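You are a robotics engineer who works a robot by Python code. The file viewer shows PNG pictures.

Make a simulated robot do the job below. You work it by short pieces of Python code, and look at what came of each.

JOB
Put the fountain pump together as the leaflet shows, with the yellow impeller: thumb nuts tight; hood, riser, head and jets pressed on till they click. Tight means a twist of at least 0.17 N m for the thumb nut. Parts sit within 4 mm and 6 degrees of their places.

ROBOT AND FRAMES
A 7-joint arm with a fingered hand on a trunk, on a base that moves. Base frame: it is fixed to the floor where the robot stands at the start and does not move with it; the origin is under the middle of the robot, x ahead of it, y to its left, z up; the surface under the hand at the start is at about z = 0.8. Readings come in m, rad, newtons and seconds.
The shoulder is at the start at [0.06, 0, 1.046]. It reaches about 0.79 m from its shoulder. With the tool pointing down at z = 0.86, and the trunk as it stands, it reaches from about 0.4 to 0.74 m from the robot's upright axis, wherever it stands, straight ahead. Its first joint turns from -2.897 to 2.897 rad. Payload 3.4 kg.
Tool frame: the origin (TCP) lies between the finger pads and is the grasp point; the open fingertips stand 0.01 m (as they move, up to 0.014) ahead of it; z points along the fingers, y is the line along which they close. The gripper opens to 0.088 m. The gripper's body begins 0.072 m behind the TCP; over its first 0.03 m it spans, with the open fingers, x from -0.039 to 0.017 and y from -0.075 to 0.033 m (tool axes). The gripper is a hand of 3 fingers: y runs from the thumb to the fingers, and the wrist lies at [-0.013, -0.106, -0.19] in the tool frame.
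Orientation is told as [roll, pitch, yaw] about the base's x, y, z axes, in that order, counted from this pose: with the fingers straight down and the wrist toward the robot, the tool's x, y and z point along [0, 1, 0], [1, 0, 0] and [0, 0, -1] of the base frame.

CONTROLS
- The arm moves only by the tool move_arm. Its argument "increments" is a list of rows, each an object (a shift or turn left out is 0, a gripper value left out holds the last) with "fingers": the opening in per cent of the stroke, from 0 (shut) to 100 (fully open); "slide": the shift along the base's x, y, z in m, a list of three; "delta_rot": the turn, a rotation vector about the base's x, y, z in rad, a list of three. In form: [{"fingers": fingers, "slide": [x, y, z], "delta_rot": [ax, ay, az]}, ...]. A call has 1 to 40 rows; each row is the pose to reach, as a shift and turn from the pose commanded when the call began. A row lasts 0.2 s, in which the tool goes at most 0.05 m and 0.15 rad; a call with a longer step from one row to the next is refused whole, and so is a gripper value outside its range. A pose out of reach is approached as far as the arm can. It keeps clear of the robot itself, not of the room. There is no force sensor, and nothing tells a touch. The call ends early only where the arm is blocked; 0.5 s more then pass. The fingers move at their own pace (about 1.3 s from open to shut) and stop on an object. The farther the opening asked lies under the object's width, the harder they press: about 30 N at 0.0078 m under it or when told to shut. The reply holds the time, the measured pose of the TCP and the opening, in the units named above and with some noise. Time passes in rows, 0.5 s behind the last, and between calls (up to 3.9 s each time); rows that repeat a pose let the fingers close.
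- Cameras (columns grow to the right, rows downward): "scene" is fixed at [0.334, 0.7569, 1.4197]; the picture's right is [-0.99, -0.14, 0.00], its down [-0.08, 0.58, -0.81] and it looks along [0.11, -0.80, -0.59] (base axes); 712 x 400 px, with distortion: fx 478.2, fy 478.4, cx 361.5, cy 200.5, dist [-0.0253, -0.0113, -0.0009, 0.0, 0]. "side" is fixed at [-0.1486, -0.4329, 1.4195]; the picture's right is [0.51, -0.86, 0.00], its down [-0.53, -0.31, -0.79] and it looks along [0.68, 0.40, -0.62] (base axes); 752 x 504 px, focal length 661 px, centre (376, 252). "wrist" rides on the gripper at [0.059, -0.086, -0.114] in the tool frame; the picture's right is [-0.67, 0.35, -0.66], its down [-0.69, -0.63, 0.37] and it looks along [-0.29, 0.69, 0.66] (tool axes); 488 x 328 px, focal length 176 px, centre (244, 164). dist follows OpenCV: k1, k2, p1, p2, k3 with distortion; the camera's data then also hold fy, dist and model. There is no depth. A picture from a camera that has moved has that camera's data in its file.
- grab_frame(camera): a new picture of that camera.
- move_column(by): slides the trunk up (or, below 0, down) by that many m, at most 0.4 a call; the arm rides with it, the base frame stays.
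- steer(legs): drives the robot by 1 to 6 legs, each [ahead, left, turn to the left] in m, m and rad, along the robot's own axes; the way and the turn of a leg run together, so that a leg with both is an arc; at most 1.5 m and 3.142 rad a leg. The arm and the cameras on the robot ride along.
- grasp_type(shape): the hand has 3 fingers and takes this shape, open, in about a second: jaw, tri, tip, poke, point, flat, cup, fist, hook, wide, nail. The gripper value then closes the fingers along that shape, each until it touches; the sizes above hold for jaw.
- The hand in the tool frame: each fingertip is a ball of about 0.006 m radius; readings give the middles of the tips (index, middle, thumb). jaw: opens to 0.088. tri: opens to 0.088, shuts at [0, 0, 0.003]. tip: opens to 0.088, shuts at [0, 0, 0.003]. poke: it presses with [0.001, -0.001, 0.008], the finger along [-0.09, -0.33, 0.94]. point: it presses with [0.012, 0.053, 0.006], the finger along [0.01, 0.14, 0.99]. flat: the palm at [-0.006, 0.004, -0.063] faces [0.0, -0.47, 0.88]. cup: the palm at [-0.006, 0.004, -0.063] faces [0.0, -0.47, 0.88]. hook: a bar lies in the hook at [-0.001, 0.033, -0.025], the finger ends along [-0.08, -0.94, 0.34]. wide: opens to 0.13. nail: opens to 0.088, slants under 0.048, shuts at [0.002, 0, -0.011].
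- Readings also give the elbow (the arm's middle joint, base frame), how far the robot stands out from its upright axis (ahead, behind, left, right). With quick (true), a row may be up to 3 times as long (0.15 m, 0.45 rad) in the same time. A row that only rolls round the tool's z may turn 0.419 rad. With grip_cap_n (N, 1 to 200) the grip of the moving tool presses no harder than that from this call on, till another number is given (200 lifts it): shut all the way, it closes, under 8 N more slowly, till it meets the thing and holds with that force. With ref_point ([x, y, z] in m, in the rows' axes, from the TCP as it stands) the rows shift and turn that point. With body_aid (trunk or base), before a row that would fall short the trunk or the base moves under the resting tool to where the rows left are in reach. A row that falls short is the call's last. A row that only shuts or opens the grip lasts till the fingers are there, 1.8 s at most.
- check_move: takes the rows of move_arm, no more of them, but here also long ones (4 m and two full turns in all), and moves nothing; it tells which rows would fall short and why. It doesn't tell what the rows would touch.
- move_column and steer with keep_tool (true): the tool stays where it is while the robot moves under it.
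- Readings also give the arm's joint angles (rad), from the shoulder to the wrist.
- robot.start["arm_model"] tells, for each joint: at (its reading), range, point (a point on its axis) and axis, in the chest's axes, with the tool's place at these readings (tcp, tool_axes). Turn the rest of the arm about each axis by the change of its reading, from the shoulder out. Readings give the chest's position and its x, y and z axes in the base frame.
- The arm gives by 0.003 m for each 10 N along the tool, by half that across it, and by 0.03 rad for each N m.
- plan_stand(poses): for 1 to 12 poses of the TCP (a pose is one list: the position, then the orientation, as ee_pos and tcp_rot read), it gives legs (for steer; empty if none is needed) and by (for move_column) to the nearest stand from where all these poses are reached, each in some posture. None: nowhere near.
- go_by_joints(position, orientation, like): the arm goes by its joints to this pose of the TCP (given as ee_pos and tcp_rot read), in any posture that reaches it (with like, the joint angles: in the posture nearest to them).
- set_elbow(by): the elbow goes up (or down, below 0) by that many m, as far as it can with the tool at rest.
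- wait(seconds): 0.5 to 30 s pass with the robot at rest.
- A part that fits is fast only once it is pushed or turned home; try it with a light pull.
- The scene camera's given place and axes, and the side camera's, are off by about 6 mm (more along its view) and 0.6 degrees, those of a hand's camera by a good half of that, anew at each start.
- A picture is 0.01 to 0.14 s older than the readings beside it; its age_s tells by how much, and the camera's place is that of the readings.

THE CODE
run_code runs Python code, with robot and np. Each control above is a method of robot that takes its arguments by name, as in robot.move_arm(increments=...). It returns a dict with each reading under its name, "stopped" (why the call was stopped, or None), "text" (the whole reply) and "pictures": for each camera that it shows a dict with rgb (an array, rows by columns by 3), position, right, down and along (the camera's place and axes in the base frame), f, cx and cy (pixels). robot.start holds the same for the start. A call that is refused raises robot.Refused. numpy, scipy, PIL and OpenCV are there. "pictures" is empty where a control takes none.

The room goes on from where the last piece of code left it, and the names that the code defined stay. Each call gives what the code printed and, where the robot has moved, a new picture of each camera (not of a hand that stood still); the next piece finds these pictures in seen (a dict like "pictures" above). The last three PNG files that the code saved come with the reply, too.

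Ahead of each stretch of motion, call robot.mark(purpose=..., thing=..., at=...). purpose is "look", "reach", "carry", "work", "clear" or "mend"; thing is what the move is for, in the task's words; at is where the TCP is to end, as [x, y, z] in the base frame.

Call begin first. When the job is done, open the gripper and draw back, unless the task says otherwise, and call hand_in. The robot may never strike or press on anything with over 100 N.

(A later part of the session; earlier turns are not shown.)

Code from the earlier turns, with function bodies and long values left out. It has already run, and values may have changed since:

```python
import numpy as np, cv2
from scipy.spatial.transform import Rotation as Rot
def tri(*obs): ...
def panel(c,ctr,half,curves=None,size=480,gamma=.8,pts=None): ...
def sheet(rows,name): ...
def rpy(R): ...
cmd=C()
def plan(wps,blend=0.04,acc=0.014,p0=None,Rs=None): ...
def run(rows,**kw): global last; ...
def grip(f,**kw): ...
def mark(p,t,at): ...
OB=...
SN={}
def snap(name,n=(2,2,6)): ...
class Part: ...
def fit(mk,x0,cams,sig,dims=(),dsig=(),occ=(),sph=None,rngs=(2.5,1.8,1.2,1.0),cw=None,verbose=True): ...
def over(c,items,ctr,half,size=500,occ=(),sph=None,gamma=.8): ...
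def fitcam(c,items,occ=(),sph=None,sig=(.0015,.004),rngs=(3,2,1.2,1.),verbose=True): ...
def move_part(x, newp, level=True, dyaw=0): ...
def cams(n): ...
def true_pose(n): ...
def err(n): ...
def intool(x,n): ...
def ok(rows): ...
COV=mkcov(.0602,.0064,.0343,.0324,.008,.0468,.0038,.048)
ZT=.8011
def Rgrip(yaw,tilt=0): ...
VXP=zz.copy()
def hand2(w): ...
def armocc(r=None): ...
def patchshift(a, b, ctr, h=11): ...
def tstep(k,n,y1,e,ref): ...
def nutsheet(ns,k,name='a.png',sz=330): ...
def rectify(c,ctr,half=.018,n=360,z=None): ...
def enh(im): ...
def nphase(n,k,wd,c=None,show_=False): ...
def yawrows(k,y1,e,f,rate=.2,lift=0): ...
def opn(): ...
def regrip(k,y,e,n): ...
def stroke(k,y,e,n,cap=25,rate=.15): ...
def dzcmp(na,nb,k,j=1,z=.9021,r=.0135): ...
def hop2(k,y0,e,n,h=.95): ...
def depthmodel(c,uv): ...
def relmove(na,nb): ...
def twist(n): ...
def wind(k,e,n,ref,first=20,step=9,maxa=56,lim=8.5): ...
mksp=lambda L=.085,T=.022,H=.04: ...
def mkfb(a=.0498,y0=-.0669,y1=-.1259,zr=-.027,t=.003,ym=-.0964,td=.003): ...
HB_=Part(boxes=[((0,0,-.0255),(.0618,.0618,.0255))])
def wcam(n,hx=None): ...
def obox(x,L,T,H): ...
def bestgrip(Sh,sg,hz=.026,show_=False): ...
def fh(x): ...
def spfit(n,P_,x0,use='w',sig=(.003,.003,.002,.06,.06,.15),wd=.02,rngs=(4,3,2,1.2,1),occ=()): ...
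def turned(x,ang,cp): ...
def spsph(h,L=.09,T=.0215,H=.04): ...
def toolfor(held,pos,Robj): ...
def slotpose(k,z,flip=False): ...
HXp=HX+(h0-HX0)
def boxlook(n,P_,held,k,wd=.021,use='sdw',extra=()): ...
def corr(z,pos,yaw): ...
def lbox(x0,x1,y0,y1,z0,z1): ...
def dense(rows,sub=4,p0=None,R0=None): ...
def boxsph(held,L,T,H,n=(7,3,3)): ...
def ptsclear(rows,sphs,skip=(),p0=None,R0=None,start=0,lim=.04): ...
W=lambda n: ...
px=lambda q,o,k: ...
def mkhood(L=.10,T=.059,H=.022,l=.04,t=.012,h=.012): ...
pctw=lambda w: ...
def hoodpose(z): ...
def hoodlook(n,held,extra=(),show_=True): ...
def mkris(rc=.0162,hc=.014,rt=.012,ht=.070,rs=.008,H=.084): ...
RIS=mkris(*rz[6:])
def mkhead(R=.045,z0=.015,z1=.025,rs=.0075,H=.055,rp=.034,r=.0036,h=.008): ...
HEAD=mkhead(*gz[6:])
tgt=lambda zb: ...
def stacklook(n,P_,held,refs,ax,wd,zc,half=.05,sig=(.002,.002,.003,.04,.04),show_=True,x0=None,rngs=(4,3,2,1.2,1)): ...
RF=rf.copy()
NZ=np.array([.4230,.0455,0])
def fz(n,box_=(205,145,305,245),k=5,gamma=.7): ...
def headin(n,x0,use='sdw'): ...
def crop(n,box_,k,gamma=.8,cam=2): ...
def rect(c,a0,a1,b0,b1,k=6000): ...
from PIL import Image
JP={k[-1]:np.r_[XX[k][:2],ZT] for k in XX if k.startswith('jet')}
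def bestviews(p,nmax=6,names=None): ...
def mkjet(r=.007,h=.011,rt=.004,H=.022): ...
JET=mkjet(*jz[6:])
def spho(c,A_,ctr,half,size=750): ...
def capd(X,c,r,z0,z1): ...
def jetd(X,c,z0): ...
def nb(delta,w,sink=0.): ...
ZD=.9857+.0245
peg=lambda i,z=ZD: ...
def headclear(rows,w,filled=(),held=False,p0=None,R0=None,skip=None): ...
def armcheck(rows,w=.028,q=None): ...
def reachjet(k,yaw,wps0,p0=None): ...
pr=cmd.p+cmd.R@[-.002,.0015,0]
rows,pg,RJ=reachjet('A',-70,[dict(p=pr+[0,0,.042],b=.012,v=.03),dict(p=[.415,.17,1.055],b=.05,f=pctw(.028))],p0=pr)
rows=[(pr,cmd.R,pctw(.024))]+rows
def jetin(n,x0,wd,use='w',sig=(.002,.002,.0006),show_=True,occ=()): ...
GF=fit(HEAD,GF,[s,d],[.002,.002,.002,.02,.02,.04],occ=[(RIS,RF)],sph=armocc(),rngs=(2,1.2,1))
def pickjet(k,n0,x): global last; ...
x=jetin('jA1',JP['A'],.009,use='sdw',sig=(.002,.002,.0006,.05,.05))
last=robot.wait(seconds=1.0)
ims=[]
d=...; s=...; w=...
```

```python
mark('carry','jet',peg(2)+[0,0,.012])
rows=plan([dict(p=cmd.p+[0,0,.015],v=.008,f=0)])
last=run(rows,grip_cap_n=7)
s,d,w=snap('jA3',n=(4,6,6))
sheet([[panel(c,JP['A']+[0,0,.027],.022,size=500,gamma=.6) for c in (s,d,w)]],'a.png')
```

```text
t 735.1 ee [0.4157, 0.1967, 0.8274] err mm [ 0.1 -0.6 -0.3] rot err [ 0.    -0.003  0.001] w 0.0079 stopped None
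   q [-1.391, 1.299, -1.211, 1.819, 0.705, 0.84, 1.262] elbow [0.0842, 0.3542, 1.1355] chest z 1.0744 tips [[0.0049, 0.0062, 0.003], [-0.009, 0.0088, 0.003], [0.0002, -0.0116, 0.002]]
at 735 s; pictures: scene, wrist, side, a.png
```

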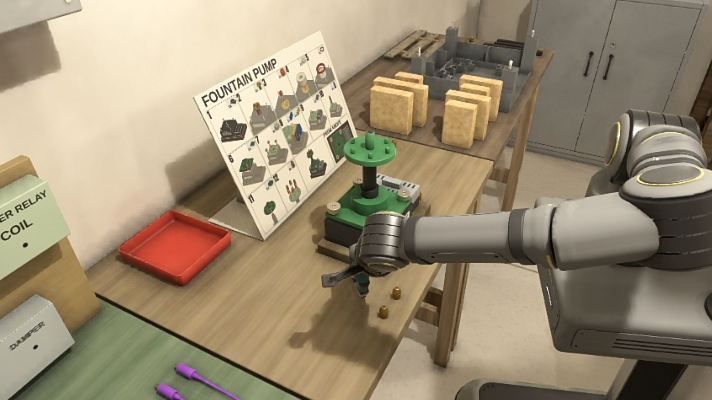

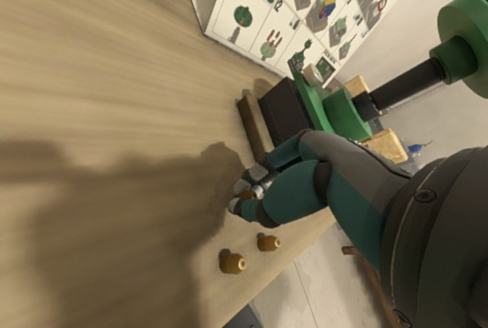

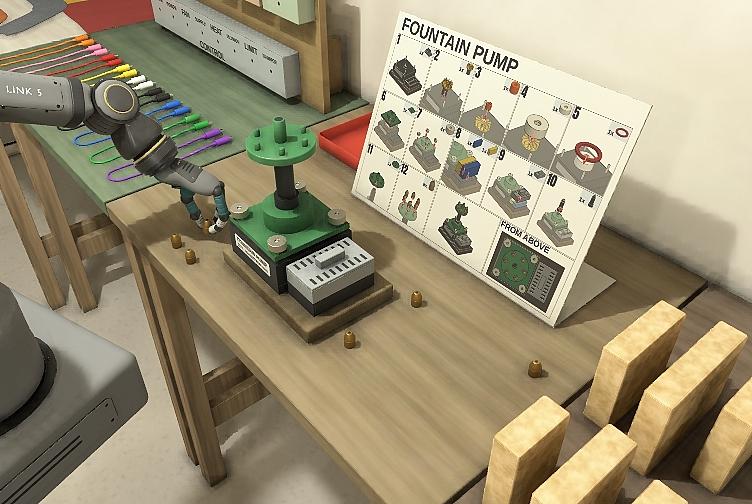

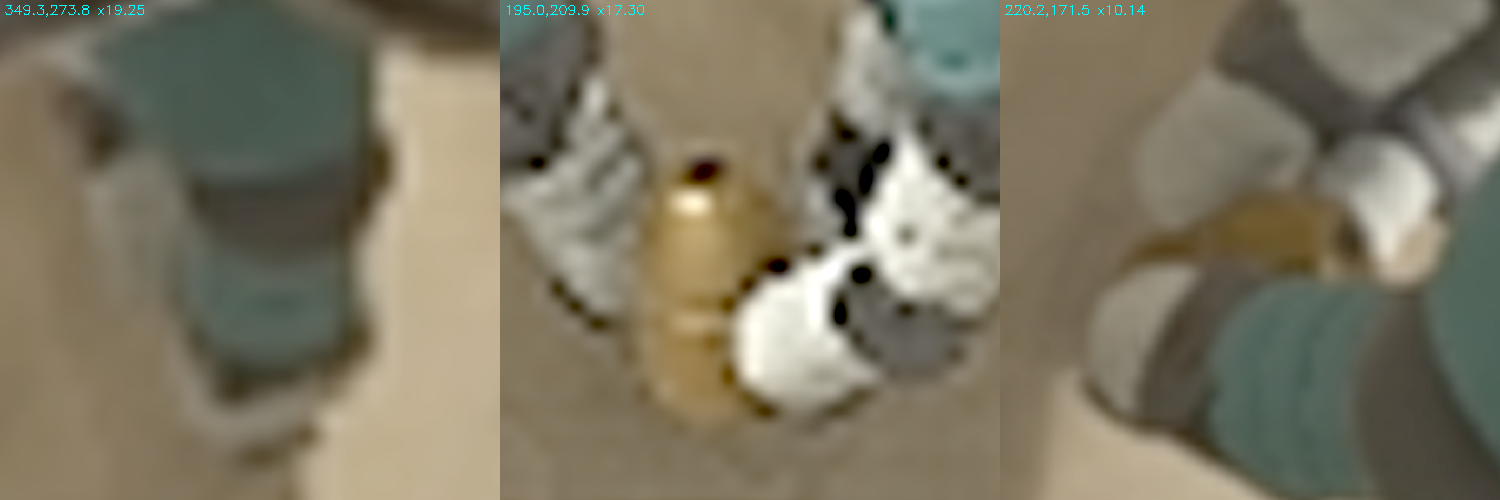

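```python
def handr(n,shrink=.0004):
    r=SN[n]['r']; T=np.array(r['fingertips']); p,R=true_pose(n); H=hand2(.009)[:-4].copy()
    for i,(a,b) in enumerate(((0,12),(12,24),(24,37))):
        dl=T[i]-H[a,:3]; wgt=np.clip(1+H[a:b,2]/.07,0,1)[:,None]; H[a:b,:3]+=dl*wgt
    H[:3,3]=.006; H[12:15,3]=.006; H[24:27,3]=.0062
    return np.c_[p+H[:,:3]@R.T,H[:,3]-shrink]
s,d,w=cams('jA3')
top=tri((d,np.array([206.9,219.9])),(w,np.array([254.3,195.0]))); print(top)
top=np.array(top[0] if isinstance(top,tuple) else top).ravel()[:3]
p,R=true_pose('jA3'); print('top in tool',(top-p)@R*1e3)
sph=handr('jA3')
x0=np.r_[top-[0,-.002,.021],np.radians([5,0,0])]
x=fit(JET,x0,[d,w],[.001,.001,.001,.15,.15],sph=sph,rngs=(2,1.5,1.2,1)); print(intool(x,'jA3'))
sheet([[over(c,[(JET,x)],JP['A']+[0,0,.027],.022,size=500,gamma=.6,sph=sph) for c in (d,w)]+[spho(w,sph[:30],JP['A']+[0,0,.027],.022,500)]],'a.png')
```

```text
(array([0.4124, 0.1958, 0.8384]), [array([ 0.4, -0.2]), array([-0. ,  0.8])])
top in tool [ -3.6589   0.392  -10.7604]
fit [0.412  0.1978 0.8168] tilt [ 9.5  1.  -0. ] dims [] sd mm [0.27 0.63 0.32] [2.5 1.4 0. ] n [25, 22]
(array([-0.0034, -0.0017,  0.0108]), array([[ 0.9405,  0.3378, -0.0358],
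       [ 0.3391, -0.927 ,  0.1603],
       [ 0.021 , -0.1629, -0.9864]]))
at 735 s; pictures: a.png
```

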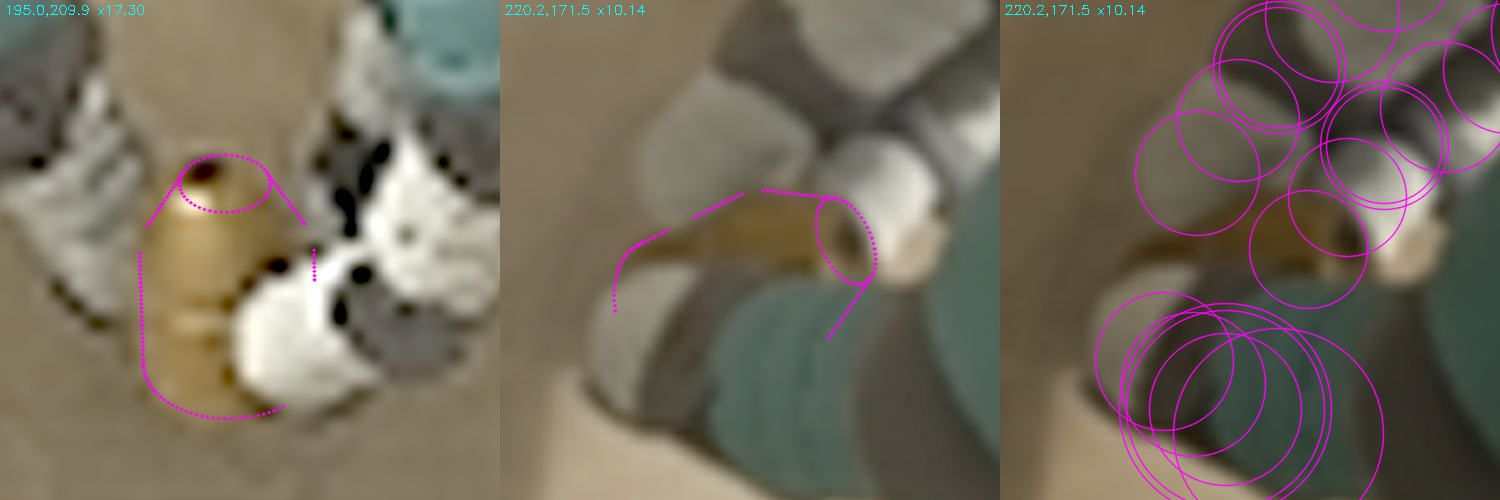

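```python
def mkjet(r=.007,h=.012,rt=.004,H=.021,rh=.002):
    return Part(revs=[(0,0,[(0,0),(r,0),(r,h),(rt,H),(rh,H),(0,H)],[1,3,4],[1,2])])
cc=[W('jA0'),W('jA1'),W('jA3')]
ims=[]
for k in 'CB':
    jz=fit(mkjet,JP[k],cc+[cams('jA3')[1],cams('jA0')[1],cams('jA0')[0]],[.002,.002,.0005],dims=[.007,.012,.004,.021,.002],dsig=[.0005,.001,.0005,.001,.0005],rngs=(3,2,1.2,1))
    ims.append([over(c,[(mkjet(*jz[6:]),jz[:6])],JP[k]+[0,0,.011],.018,size=375) for c in cc+[cams('jA3')[1]]])
sheet(ims,'a.png')
```

```text
fit [0.3743 0.2292 0.8006] tilt [-0. -0. -0.] dims [0.0074 0.0131 0.0041 0.0217 0.0018] sd mm [0.09 0.11 0.23] [0. 0. 0.] n [55, 62, 58, 44, 44, 40]
fit [0.3569 0.1843 0.8008] tilt [-0. -0.  0.] dims [0.0073 0.0131 0.0041 0.0217 0.002 ] sd mm [0.11 0.14 0.22] [0. 0. 0.] n [52, 57, 54, 46, 46, 42]
at 735 s; pictures: a.png
```

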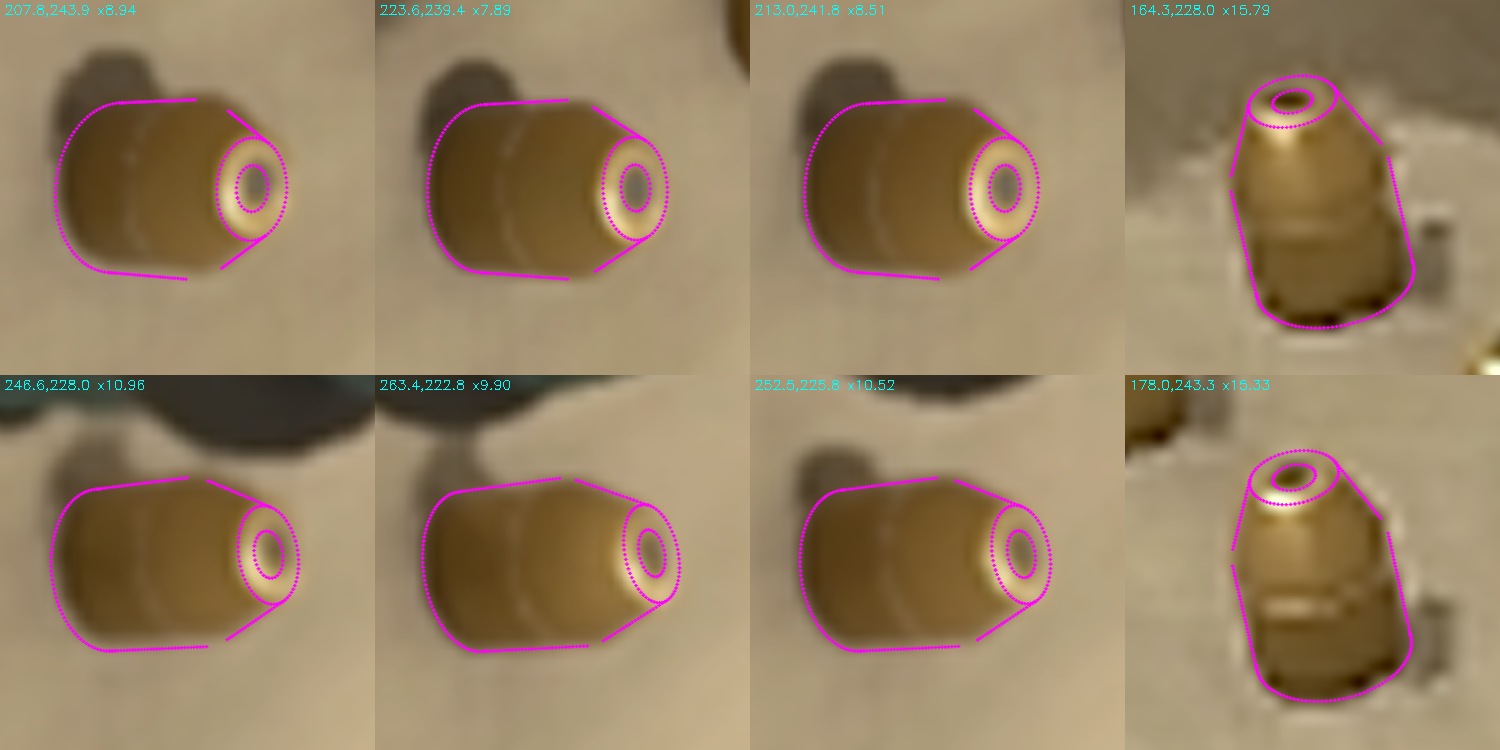

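```python
JET=mkjet(.0073,.0131,.0041,.0217,.0019)
def fitjet(n,x0,cc,occ=(),sig=(.001,.001,.001,.12,.12),pad=.0004,rngs=(2,1.5,1.2,1),verbose=False):
    return fit(JET,x0,cc,list(sig),sph=handr(n,-pad),occ=occ,rngs=rngs,verbose=verbose)
def descr(x,n):
    h=intool(x,n); a=h[1][:,2]; return 'bottom',(h[0]*1e3).round(1),'at tips',((h[0]+a*(h[0][2]-.0027))*1e3).round(1),'lean x,y deg',np.degrees(a[:2]).round(1)
for dy in (0,.001,.002):
    x0=np.r_[top-[0,-dy,.0217],np.radians([dy/.0217*57.3,0,0])]
    x=fitjet('jA3',x0,[d,w]); print(descr(x,'jA3'))
sph=handr('jA3',-.0004)
sheet([[over(c,[(JET,x)],JP['A']+[0,0,.027],.022,size=500,gamma=.6,sph=sph) for c in (d,w)]],'a.png')
```

```text
('bottom', array([-4. , -0.2, 11. ]), 'at tips', array([-4. , -0. ,  2.7]), 'lean x,y deg', array([0.5, 1.3]))
('bottom', array([-3.6, -1.1, 11. ]), 'at tips', array([-3.6, -0.6,  2.7]), 'lean x,y deg', array([-0.6,  3.6]))
('bottom', array([-3.3, -1.6, 11. ]), 'at tips', array([-3.5, -0.9,  2.7]), 'lean x,y deg', array([-1.4,  5.1]))
at 735 s; pictures: a.png
```

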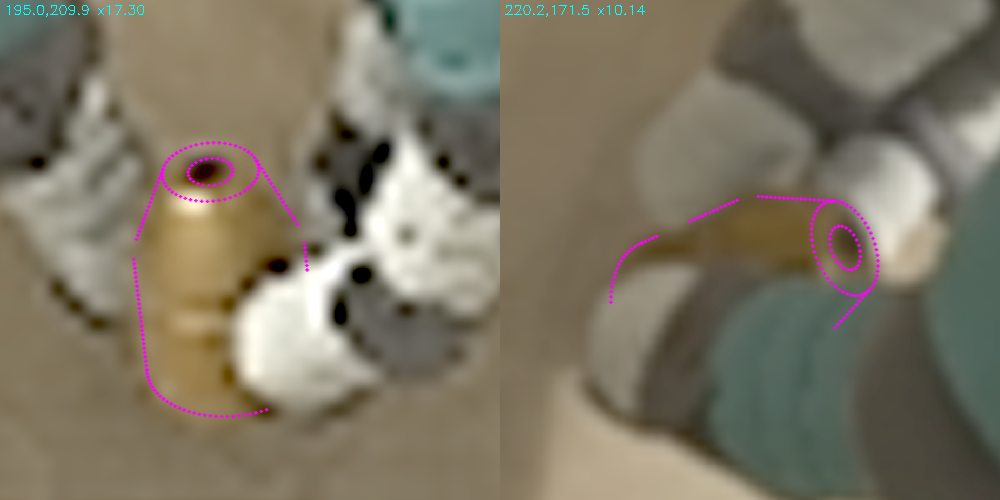

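```python
GF=np.r_[.4230,.0454,.9858,0,0,np.radians(-21.0)]
NZ=np.r_[GF[:2],0]; PHI={i:((-21.0+60*i+180)%360-180) for i in range(6)}
def jetpose(hb,lean,psi,pos):
    # tool pose that stands the jet upright with its bottom at pos
    a=np.array([np.sin(lean[0]),np.sin(lean[1]),0]); a[2]=-np.sqrt(1-a@a)
    R=Rgrip(psi,0); aw=R@a; ax=np.cross(aw,[0,0,1.]); n_=np.linalg.norm(ax)
    if n_>1e-9: R=Rot.from_rotvec(ax/n_*np.arcsin(n_)).as_matrix()@R
    return pos-R@hb,R
ZP=ZD+.0097
hb=np.array([-.0035,-.0012,.011]); lean=np.radians([-.5,4])
ph,Rh=jetpose(hb,lean,-21,peg(2,ZP+.005)); print(ph,rpy(Rh))
rows=plan([dict(p=cmd.p+[-.005,0,.13],b=.07),dict(p=ph+[-.004,.07,.03],R=Rh,b=.04),dict(p=ph+[0,0,.022],b=.015),dict(p=ph,v=.012)],acc=.012)
print(len(rows),ok(rows),headclear(rows,.009,held=True,skip=2),ptsclear(rows,hand2(.009),skip=('head','jetA'),start=1),armcheck(rows))
```

```text
[0.4193 0.0827 1.0359] [-0.0087 -0.0698 -0.3662]
15 True (0.0106, 'disc', 14) {'riser': (0.0317, 14, 12), 'jetC': (0.0333, 1, 24), 'table': (0.0346, 1, 0), 'pump': (0.0375, 2, 19), 'nut2': (0.0384, 2, 19)} (array([-1.82,  0.35, -1.94,  2.18,  0.26,  0.41,  0.13]), 'minj6', np.float64(0.41), {})
at 735 s; pictures: scene, wrist, side
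```

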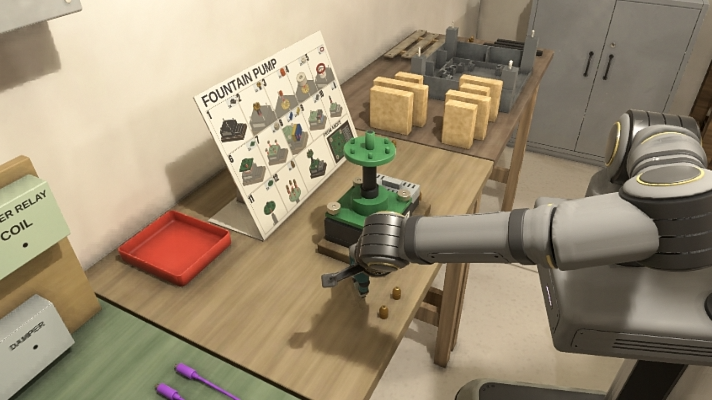

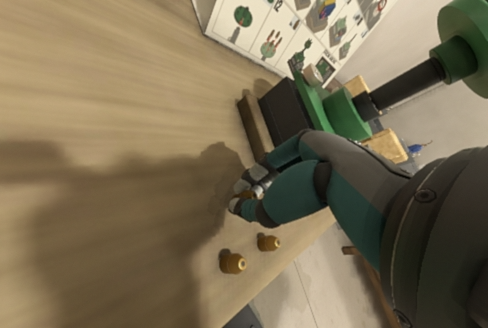

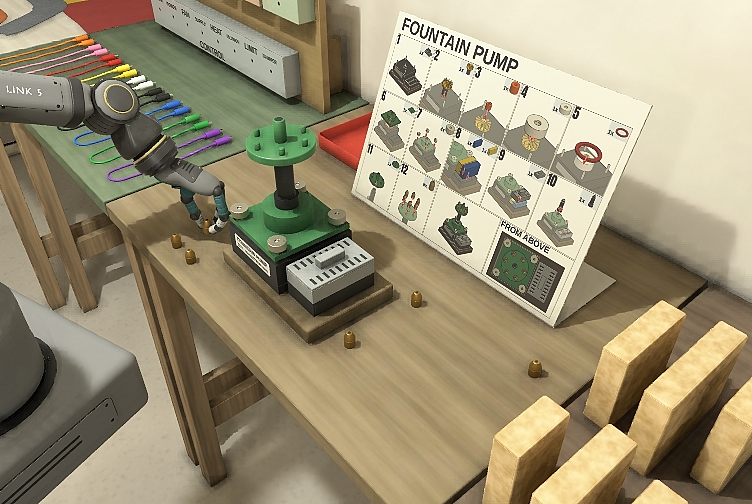

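```python
last=run(rows); OB.pop('jetA')
PLACED={}
def jetlook(n,i,hb,lean,x0=None,show_=True,use='sdw'):
    s,d,w=snap(n,n=(5,6,6)); p,R=true_pose(n); print('err',(err(n)*1e3).round(1))
    if x0 is None:
        a=np.array([np.sin(lean[0]),np.sin(lean[1]),0]); a[2]=-np.sqrt(1-a@a); aw=R@a
        x0=np.r_[p+R@hb,-aw[1],aw[0],0]
    oc=[(HEAD,GF)]+[(JET,v) for v in PLACED.values()]
    w2=fitcam(w,oc+[(COV,VXP)],[(JET,x0),(HB_,HXp),(RIS,RF)],handr(n,-.001),sig=(.0012,.003)); SN[n]['w2']=w2
    for cc,nm in (([s,d],'sd'),([d,w2],'dw'),([s,w2],'sw'),([c for c,j in zip((s,d,w2),'sdw') if j in use],use)):
        x=fitjet(n,x0,cc,occ=oc,sig=(.0012,.0012,.0015,.08,.08),rngs=(2.5,1.8,1.2,1))
        print(nm,'off mm',((x[:3]-peg(i))*1e3).round(1),'tilt',np.degrees(x[3:5]).round(1),descr(x,n))
    if show_:
        sph=handr(n,-.0004); ctr=peg(i,x[2]+.006)
        sheet([[over(c,[(JET,x),(HEAD,GF)],ctr,.025,size=500,gamma=.7,sph=sph,occ=oc[1:]) for c in (s,d,w2)],[panel(c,ctr,.025,size=500,gamma=.7) for c in (s,d,w2)]],'a.png')
    return x
x=jetlook('jA4',2,hb,lean)
```

```text
t 738.8 ee [0.4195, 0.0813, 1.0366] err mm [ 0.2 -1.4  0.7] rot err [-0.001  0.002 -0.001] w 0.0071 stopped None
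   q [-1.789, 0.347, -1.92, 2.171, 0.255, 0.412, 0.131] elbow [0.0202, 0.193, 1.3241] chest z 1.0741 tips [[0.0061, 0.0056, 0.0033], [-0.009, 0.0088, 0.003], [0.0002, -0.0116, 0.002]]
err [ 0.2 -1.2  0.5]
cam [-0.4 -0.5 -0.7 -1.5 -1.8 -0.2] n 374 med px 0.27
sd off mm [ 0.1 -1.1 15.8] tilt [-1.   1.9] ('bottom', array([-3.4, -1.2, 10.4]), 'at tips', array([-3.3, -0.5,  2.7]), 'lean x,y deg', array([1. , 5.3]))
dw off mm [ 0.1 -1.1 16. ] tilt [-1.   2.8] ('bottom', array([-3.4, -1.2, 10.2]), 'at tips', array([-3.2, -0.4,  2.7]), 'lean x,y deg', array([1.3, 6.1]))
sw off mm [ 0.9 -0.6 16.1] tilt [0.6 1. ] ('bottom', array([-2.7, -0.6, 10.2]), 'at tips', array([-2.8,  0. ,  2.7]), 'lean x,y deg', array([-0.8,  5. ]))
sdw off mm [ 0.1 -1.1 16.1] tilt [-0.9  2.7] ('bottom', array([-3.4, -1.2, 10.1]), 'at tips', array([-3.3, -0.4,  2.7]), 'lean x,y deg', array([1.2, 6.1]))
at 739 s; pictures: scene, wrist, side, a.png
```

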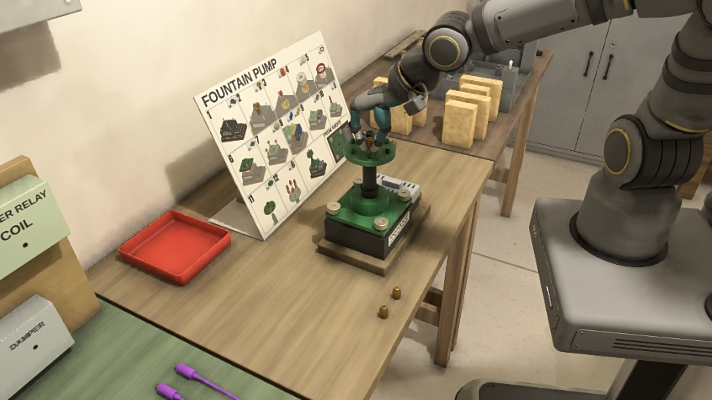

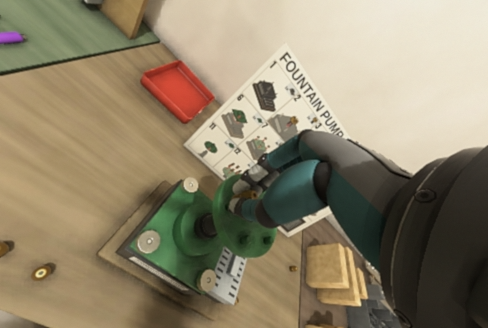

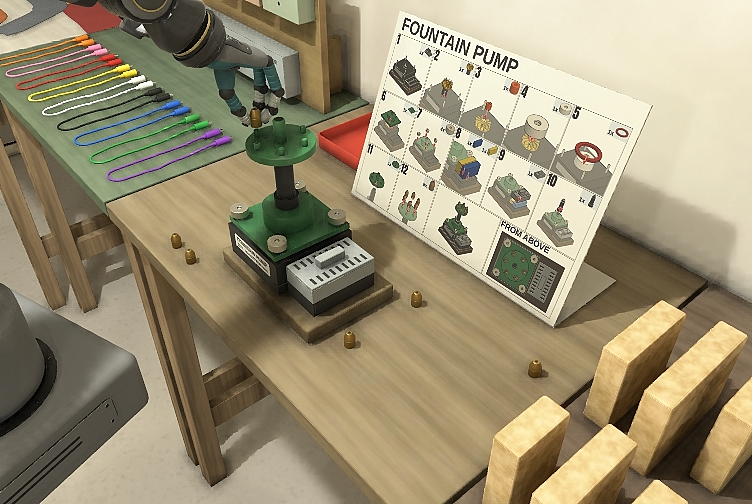

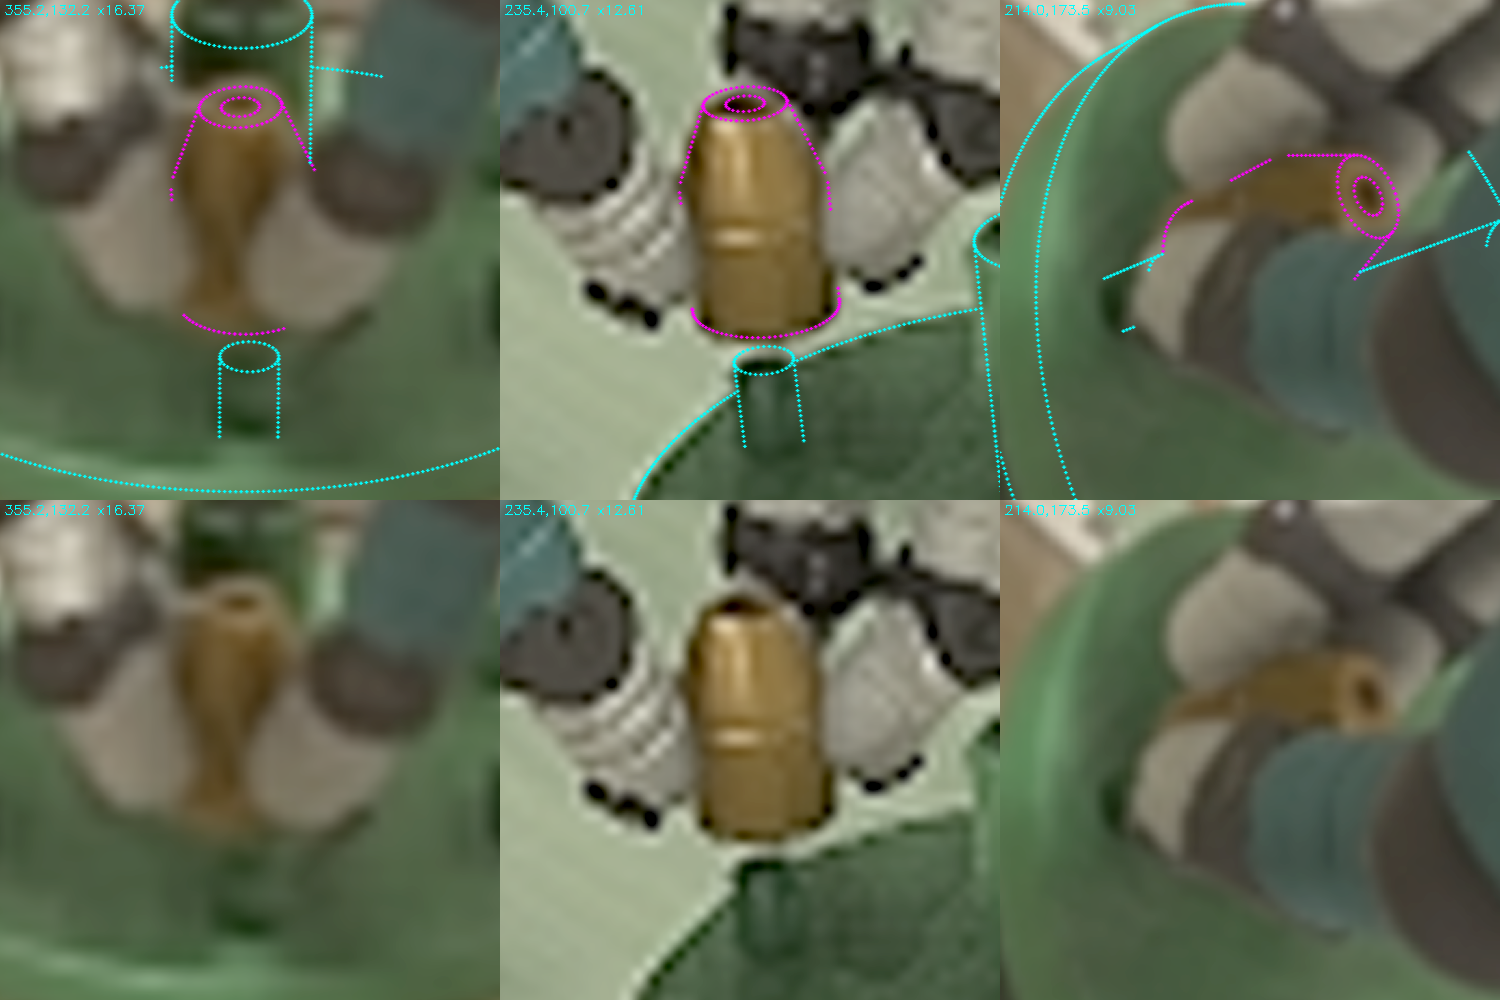

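```python
def inhand(x,n):
    h=intool(x,n); return h[0].copy(),np.arcsin(h[1][:2,2])
xa=x.copy(); xa[:3]=peg(2)+[.0,-.0009,.0160]; xa[3:5]=np.radians([-.6,2.])
hb,lean=inhand(xa,'jA4')
p1,R1=move_part(xa,peg(2,ZP+.003)); print(p1-cmd.p,rpy(R1))
rows=[(p1,R1,None)]+plan([dict(p=p1+[0,0,-.007],v=.003)],p0=p1,Rs=R1)
last=run(rows)
x=jetlook('jA5',2,hb,lean)
```

```text
[-0.0003  0.0008 -0.0032] [ 0.0136 -0.0986 -0.3681]
t 740.0 ee [0.4193, 0.0827, 1.025] err mm [ 0.3 -0.8 -0.7] rot err [ 0.002  0.005 -0.001] w 0.0071 stopped None
   q [-1.812, 0.335, -1.927, 2.222, 0.276, 0.332, 0.126] elbow [0.0192, 0.1948, 1.3228] chest z 1.0741 tips [[0.0061, 0.0056, 0.0033], [-0.009, 0.0088, 0.003], [0.0002, -0.0116, 0.002]]
err [-0.1 -0.3 -0.2]
cam [-0.2  0.   0.4 -1.1 -0.8 -0. ] n 389 med px 0.23
sd off mm [-0.2 -0.2  5.3] tilt [-0.9  0.2] ('bottom', array([-4.3, -0.9,  9.9]), 'at tips', array([-4.1, -0.2,  2.7]), 'lean x,y deg', array([1.6, 5.3]))
dw off mm [-0.1 -0.1  4.9] tilt [-1.5  0.3] ('bottom', array([-4.2, -0.9, 10.3]), 'at tips', array([-3.9, -0.2,  2.7]), 'lean x,y deg', array([2.1, 5.2]))
sw off mm [-0.6  0.3  5.4] tilt [-1.3  1. ] ('bottom', array([-4. , -1.4,  9.8]), 'at tips', array([-3.7, -0.6,  2.7]), 'lean x,y deg', array([2.2, 5.9]))
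sdw off mm [-0.2 -0.2  5. ] tilt [-1.6  0.5] ('bottom', array([-4.3, -0.9, 10.2]), 'at tips', array([-4. , -0.2,  2.7]), 'lean x,y deg', array([2.3, 5.4]))
at 740 s; pictures: scene, wrist, side, a.png
```

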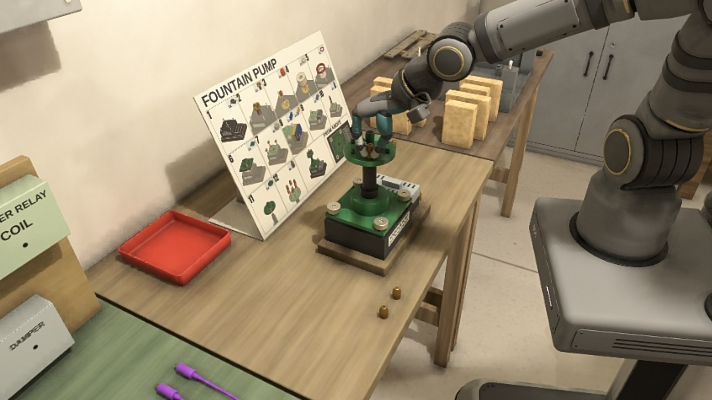

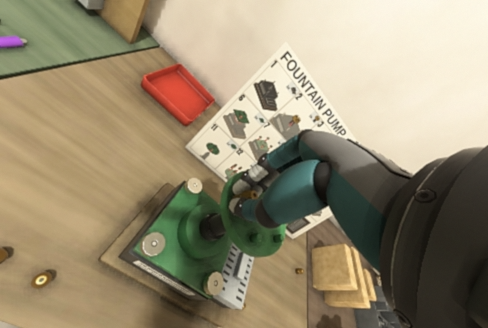

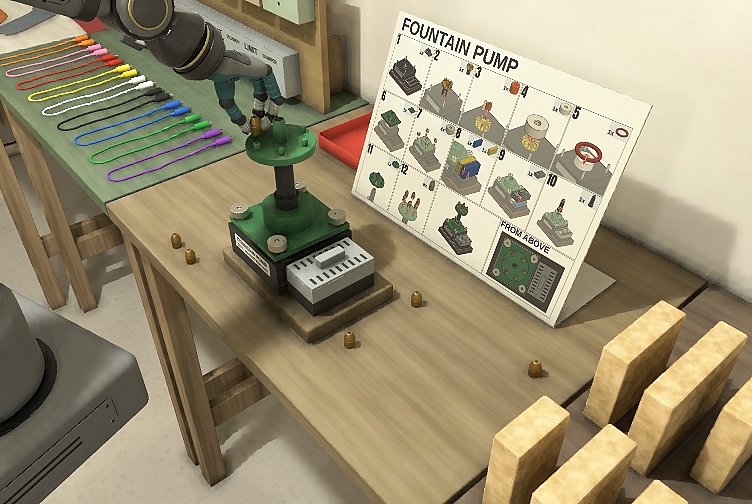

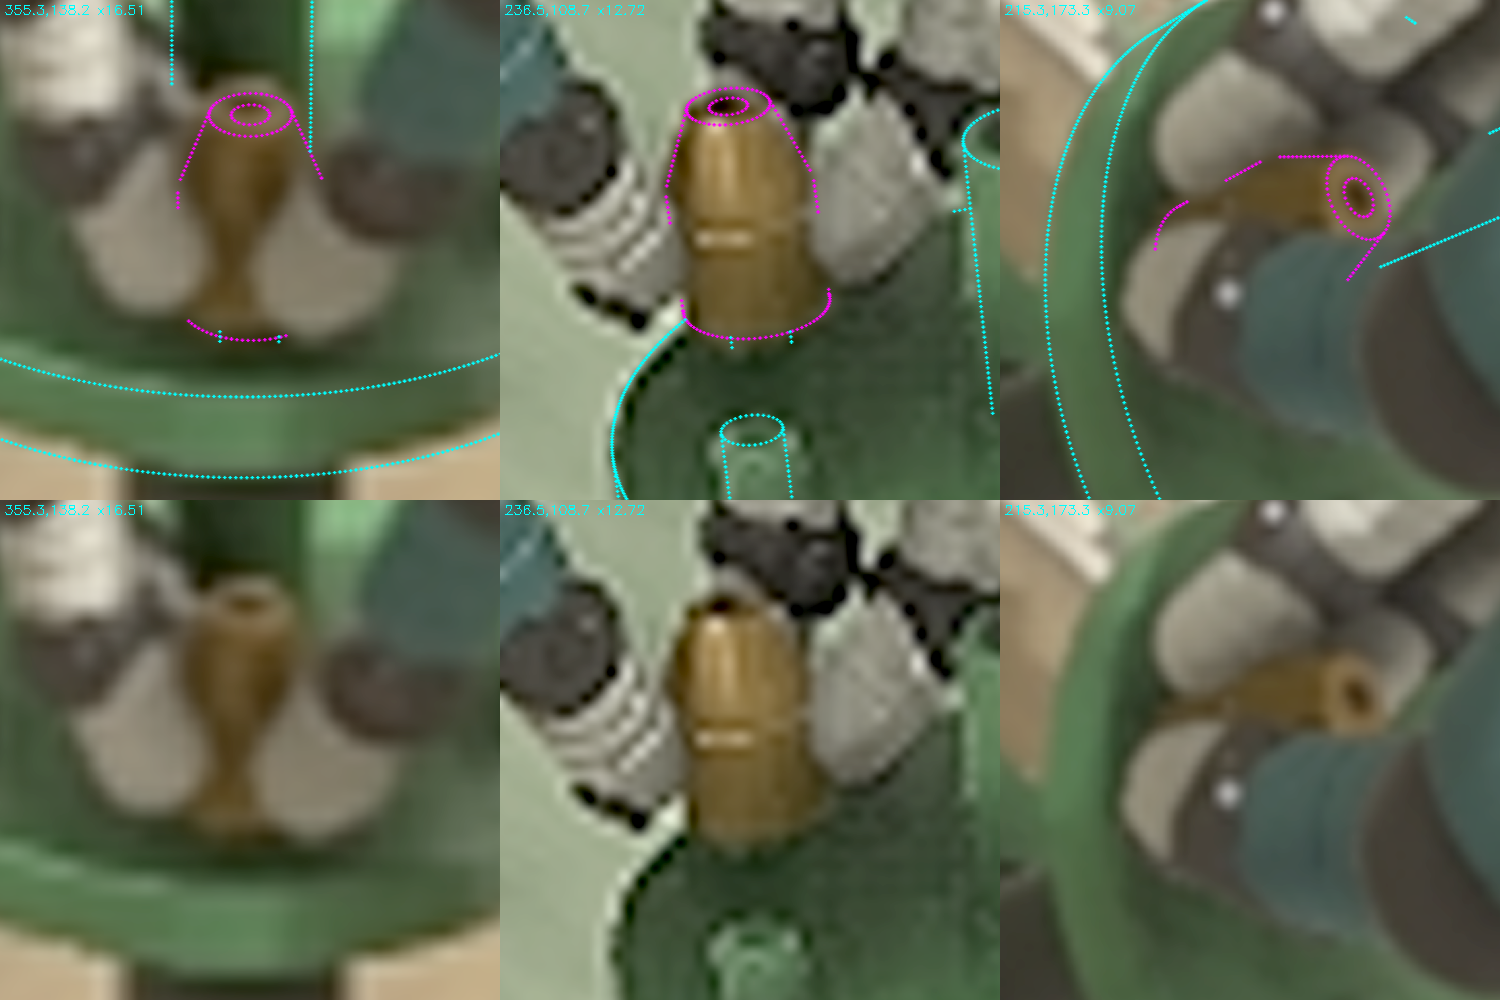

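```python
hb,lean=inhand(x,'jA5'); pj=cmd.p.copy()
mark('work','jet',pj+[0,0,-.005])
last=run([(pj+[0,0,-dz],cmd.R,None) for dz in (.002,.004,.006,.008,.0095)],grip_cap_n=14)
x=jetlook('jA6',2,hb,lean,x0=np.r_[peg(2,ZD+.001),0,0,0])
```

```text
t 741.2 ee [0.4192, 0.0835, 1.0192] err mm [0.2 0.  3. ] rot err [-0.     0.002 -0.001] w 0.0063 stopped None
   q [-1.778, 0.328, -1.887, 2.232, 0.272, 0.304, 0.136] elbow [0.0248, 0.1887, 1.3277] chest z 1.0758 tips [[0.0064, 0.0044, 0.0027], [-0.0073, 0.0086, 0.0029], [-0.0002, -0.0094, 0.0023]]
err [-1.1  0.5  3.4]
cam [ 1.1 -0.3  1.3 -2.9 -0.1 -4.1] n 389 med px 0.26
sd off mm [ 0.  -0.   0.7] tilt [-2.  -0.1] ('bottom', array([-4.5,  0.6,  8.8]), 'at tips', array([-4.2,  1.1,  2.7]), 'lean x,y deg', array([2.6, 4.7]))
dw off mm [-0.2  0.1  1.1] tilt [-0.8  1. ] ('bottom', array([-4.4,  0.3,  8.3]), 'at tips', array([-4.2,  0.9,  2.7]), 'lean x,y deg', array([1.9, 6.1]))
sw off mm [-0.1 -0.1  1.1] tilt [-1.1  1. ] ('bottom', array([-4.6,  0.5,  8.4]), 'at tips', array([-4.4,  1.1,  2.7]), 'lean x,y deg', array([2.2, 6. ]))
sdw off mm [-0.3  0.1  1.1] tilt [-0.8  1.3] ('bottom', array([-4.5,  0.3,  8.3]), 'at tips', array([-4.3,  0.9,  2.7]), 'lean x,y deg', array([2. , 6.4]))
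at 741 s; pictures: scene, wrist, side, a.png
```

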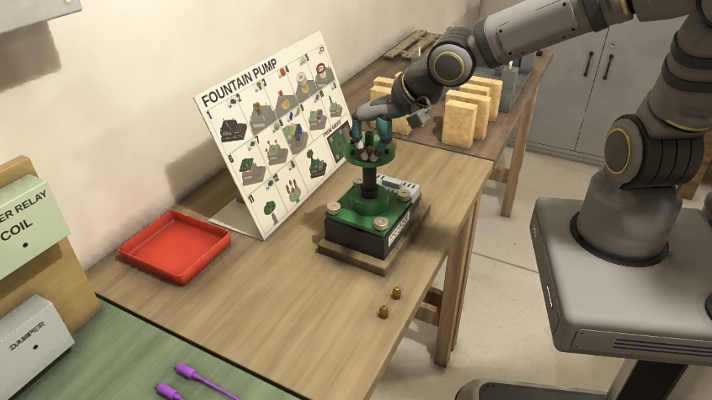

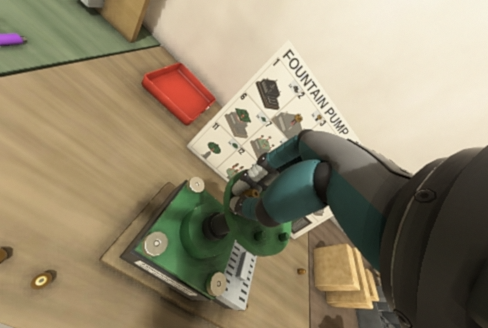

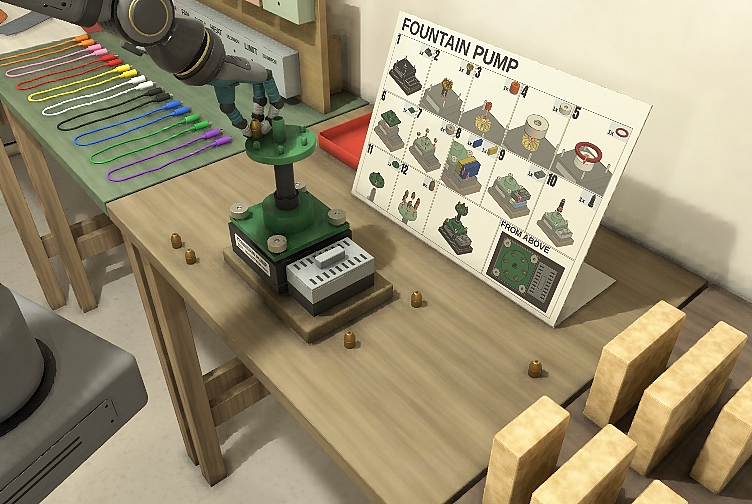

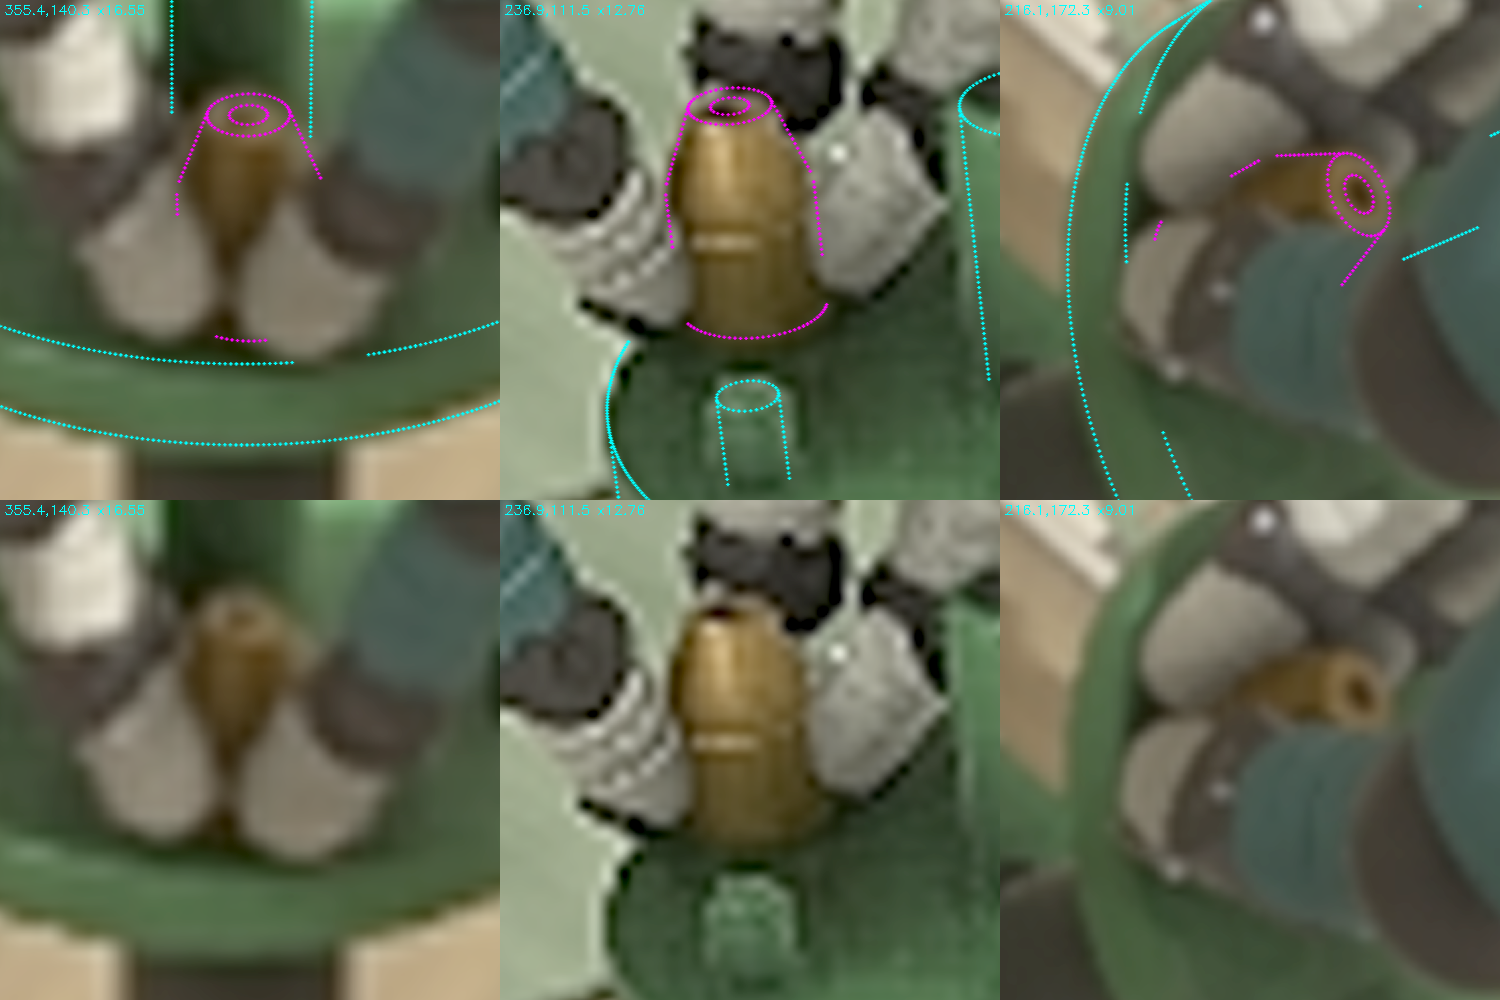

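```python
x6=x.copy(); pj=cmd.p.copy()
last=run([(pj+[0,0,dz],cmd.R,None) for dz in (.003,.006,.008,.009)])
x=jetlook('jA7',2,hb,lean,x0=np.r_[peg(2,ZD+.002),0,0,0])
```

```text
t 742.5 ee [0.4189, 0.0812, 1.0236] err mm [-0.1 -2.3 -1.6] rot err [ 0.001  0.007 -0.001] w 0.0063 stopped None
   q [-1.796, 0.332, -1.913, 2.222, 0.276, 0.325, 0.127] elbow [0.0236, 0.1923, 1.3265] chest z 1.0751 tips [[0.0062, 0.004, 0.0028], [-0.0074, 0.0101, 0.0031], [0.0016, -0.0097, 0.0014]]
err [-0.1 -1.8 -2.1]
cam [-2.3  0.6  0.  -4.9 -7.4 -0.7] n 404 med px 0.27
sd off mm [ 0.5 -0.7  2.5] tilt [0.4 2.6] ('bottom', array([-3.1, -0.6, 10.4]), 'at tips', array([-2.9,  0.4,  2.8]), 'lean x,y deg', array([1.3, 7.9]))
dw off mm [ 0.3 -1.1  2.2] tilt [-1.1  1.3] ('bottom', array([-3.5, -0.7, 10.7]), 'at tips', array([-3.2,  0.2,  2.8]), 'lean x,y deg', array([2.2, 6.1]))
sw off mm [ 0.  -0.6  1.9] tilt [0.6 2.1] ('bottom', array([-3.1, -1.2, 10.9]), 'at tips', array([-3. , -0.1,  2.8]), 'lean x,y deg', array([0.9, 7.5]))
sdw off mm [ 0.3 -1.1  2.2] tilt [-1.1  1.4] ('bottom', array([-3.6, -0.7, 10.7]), 'at tips', array([-3.2,  0.2,  2.8]), 'lean x,y deg', array([2.2, 6.2]))
at 743 s; pictures: scene, wrist, side, a.png
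```

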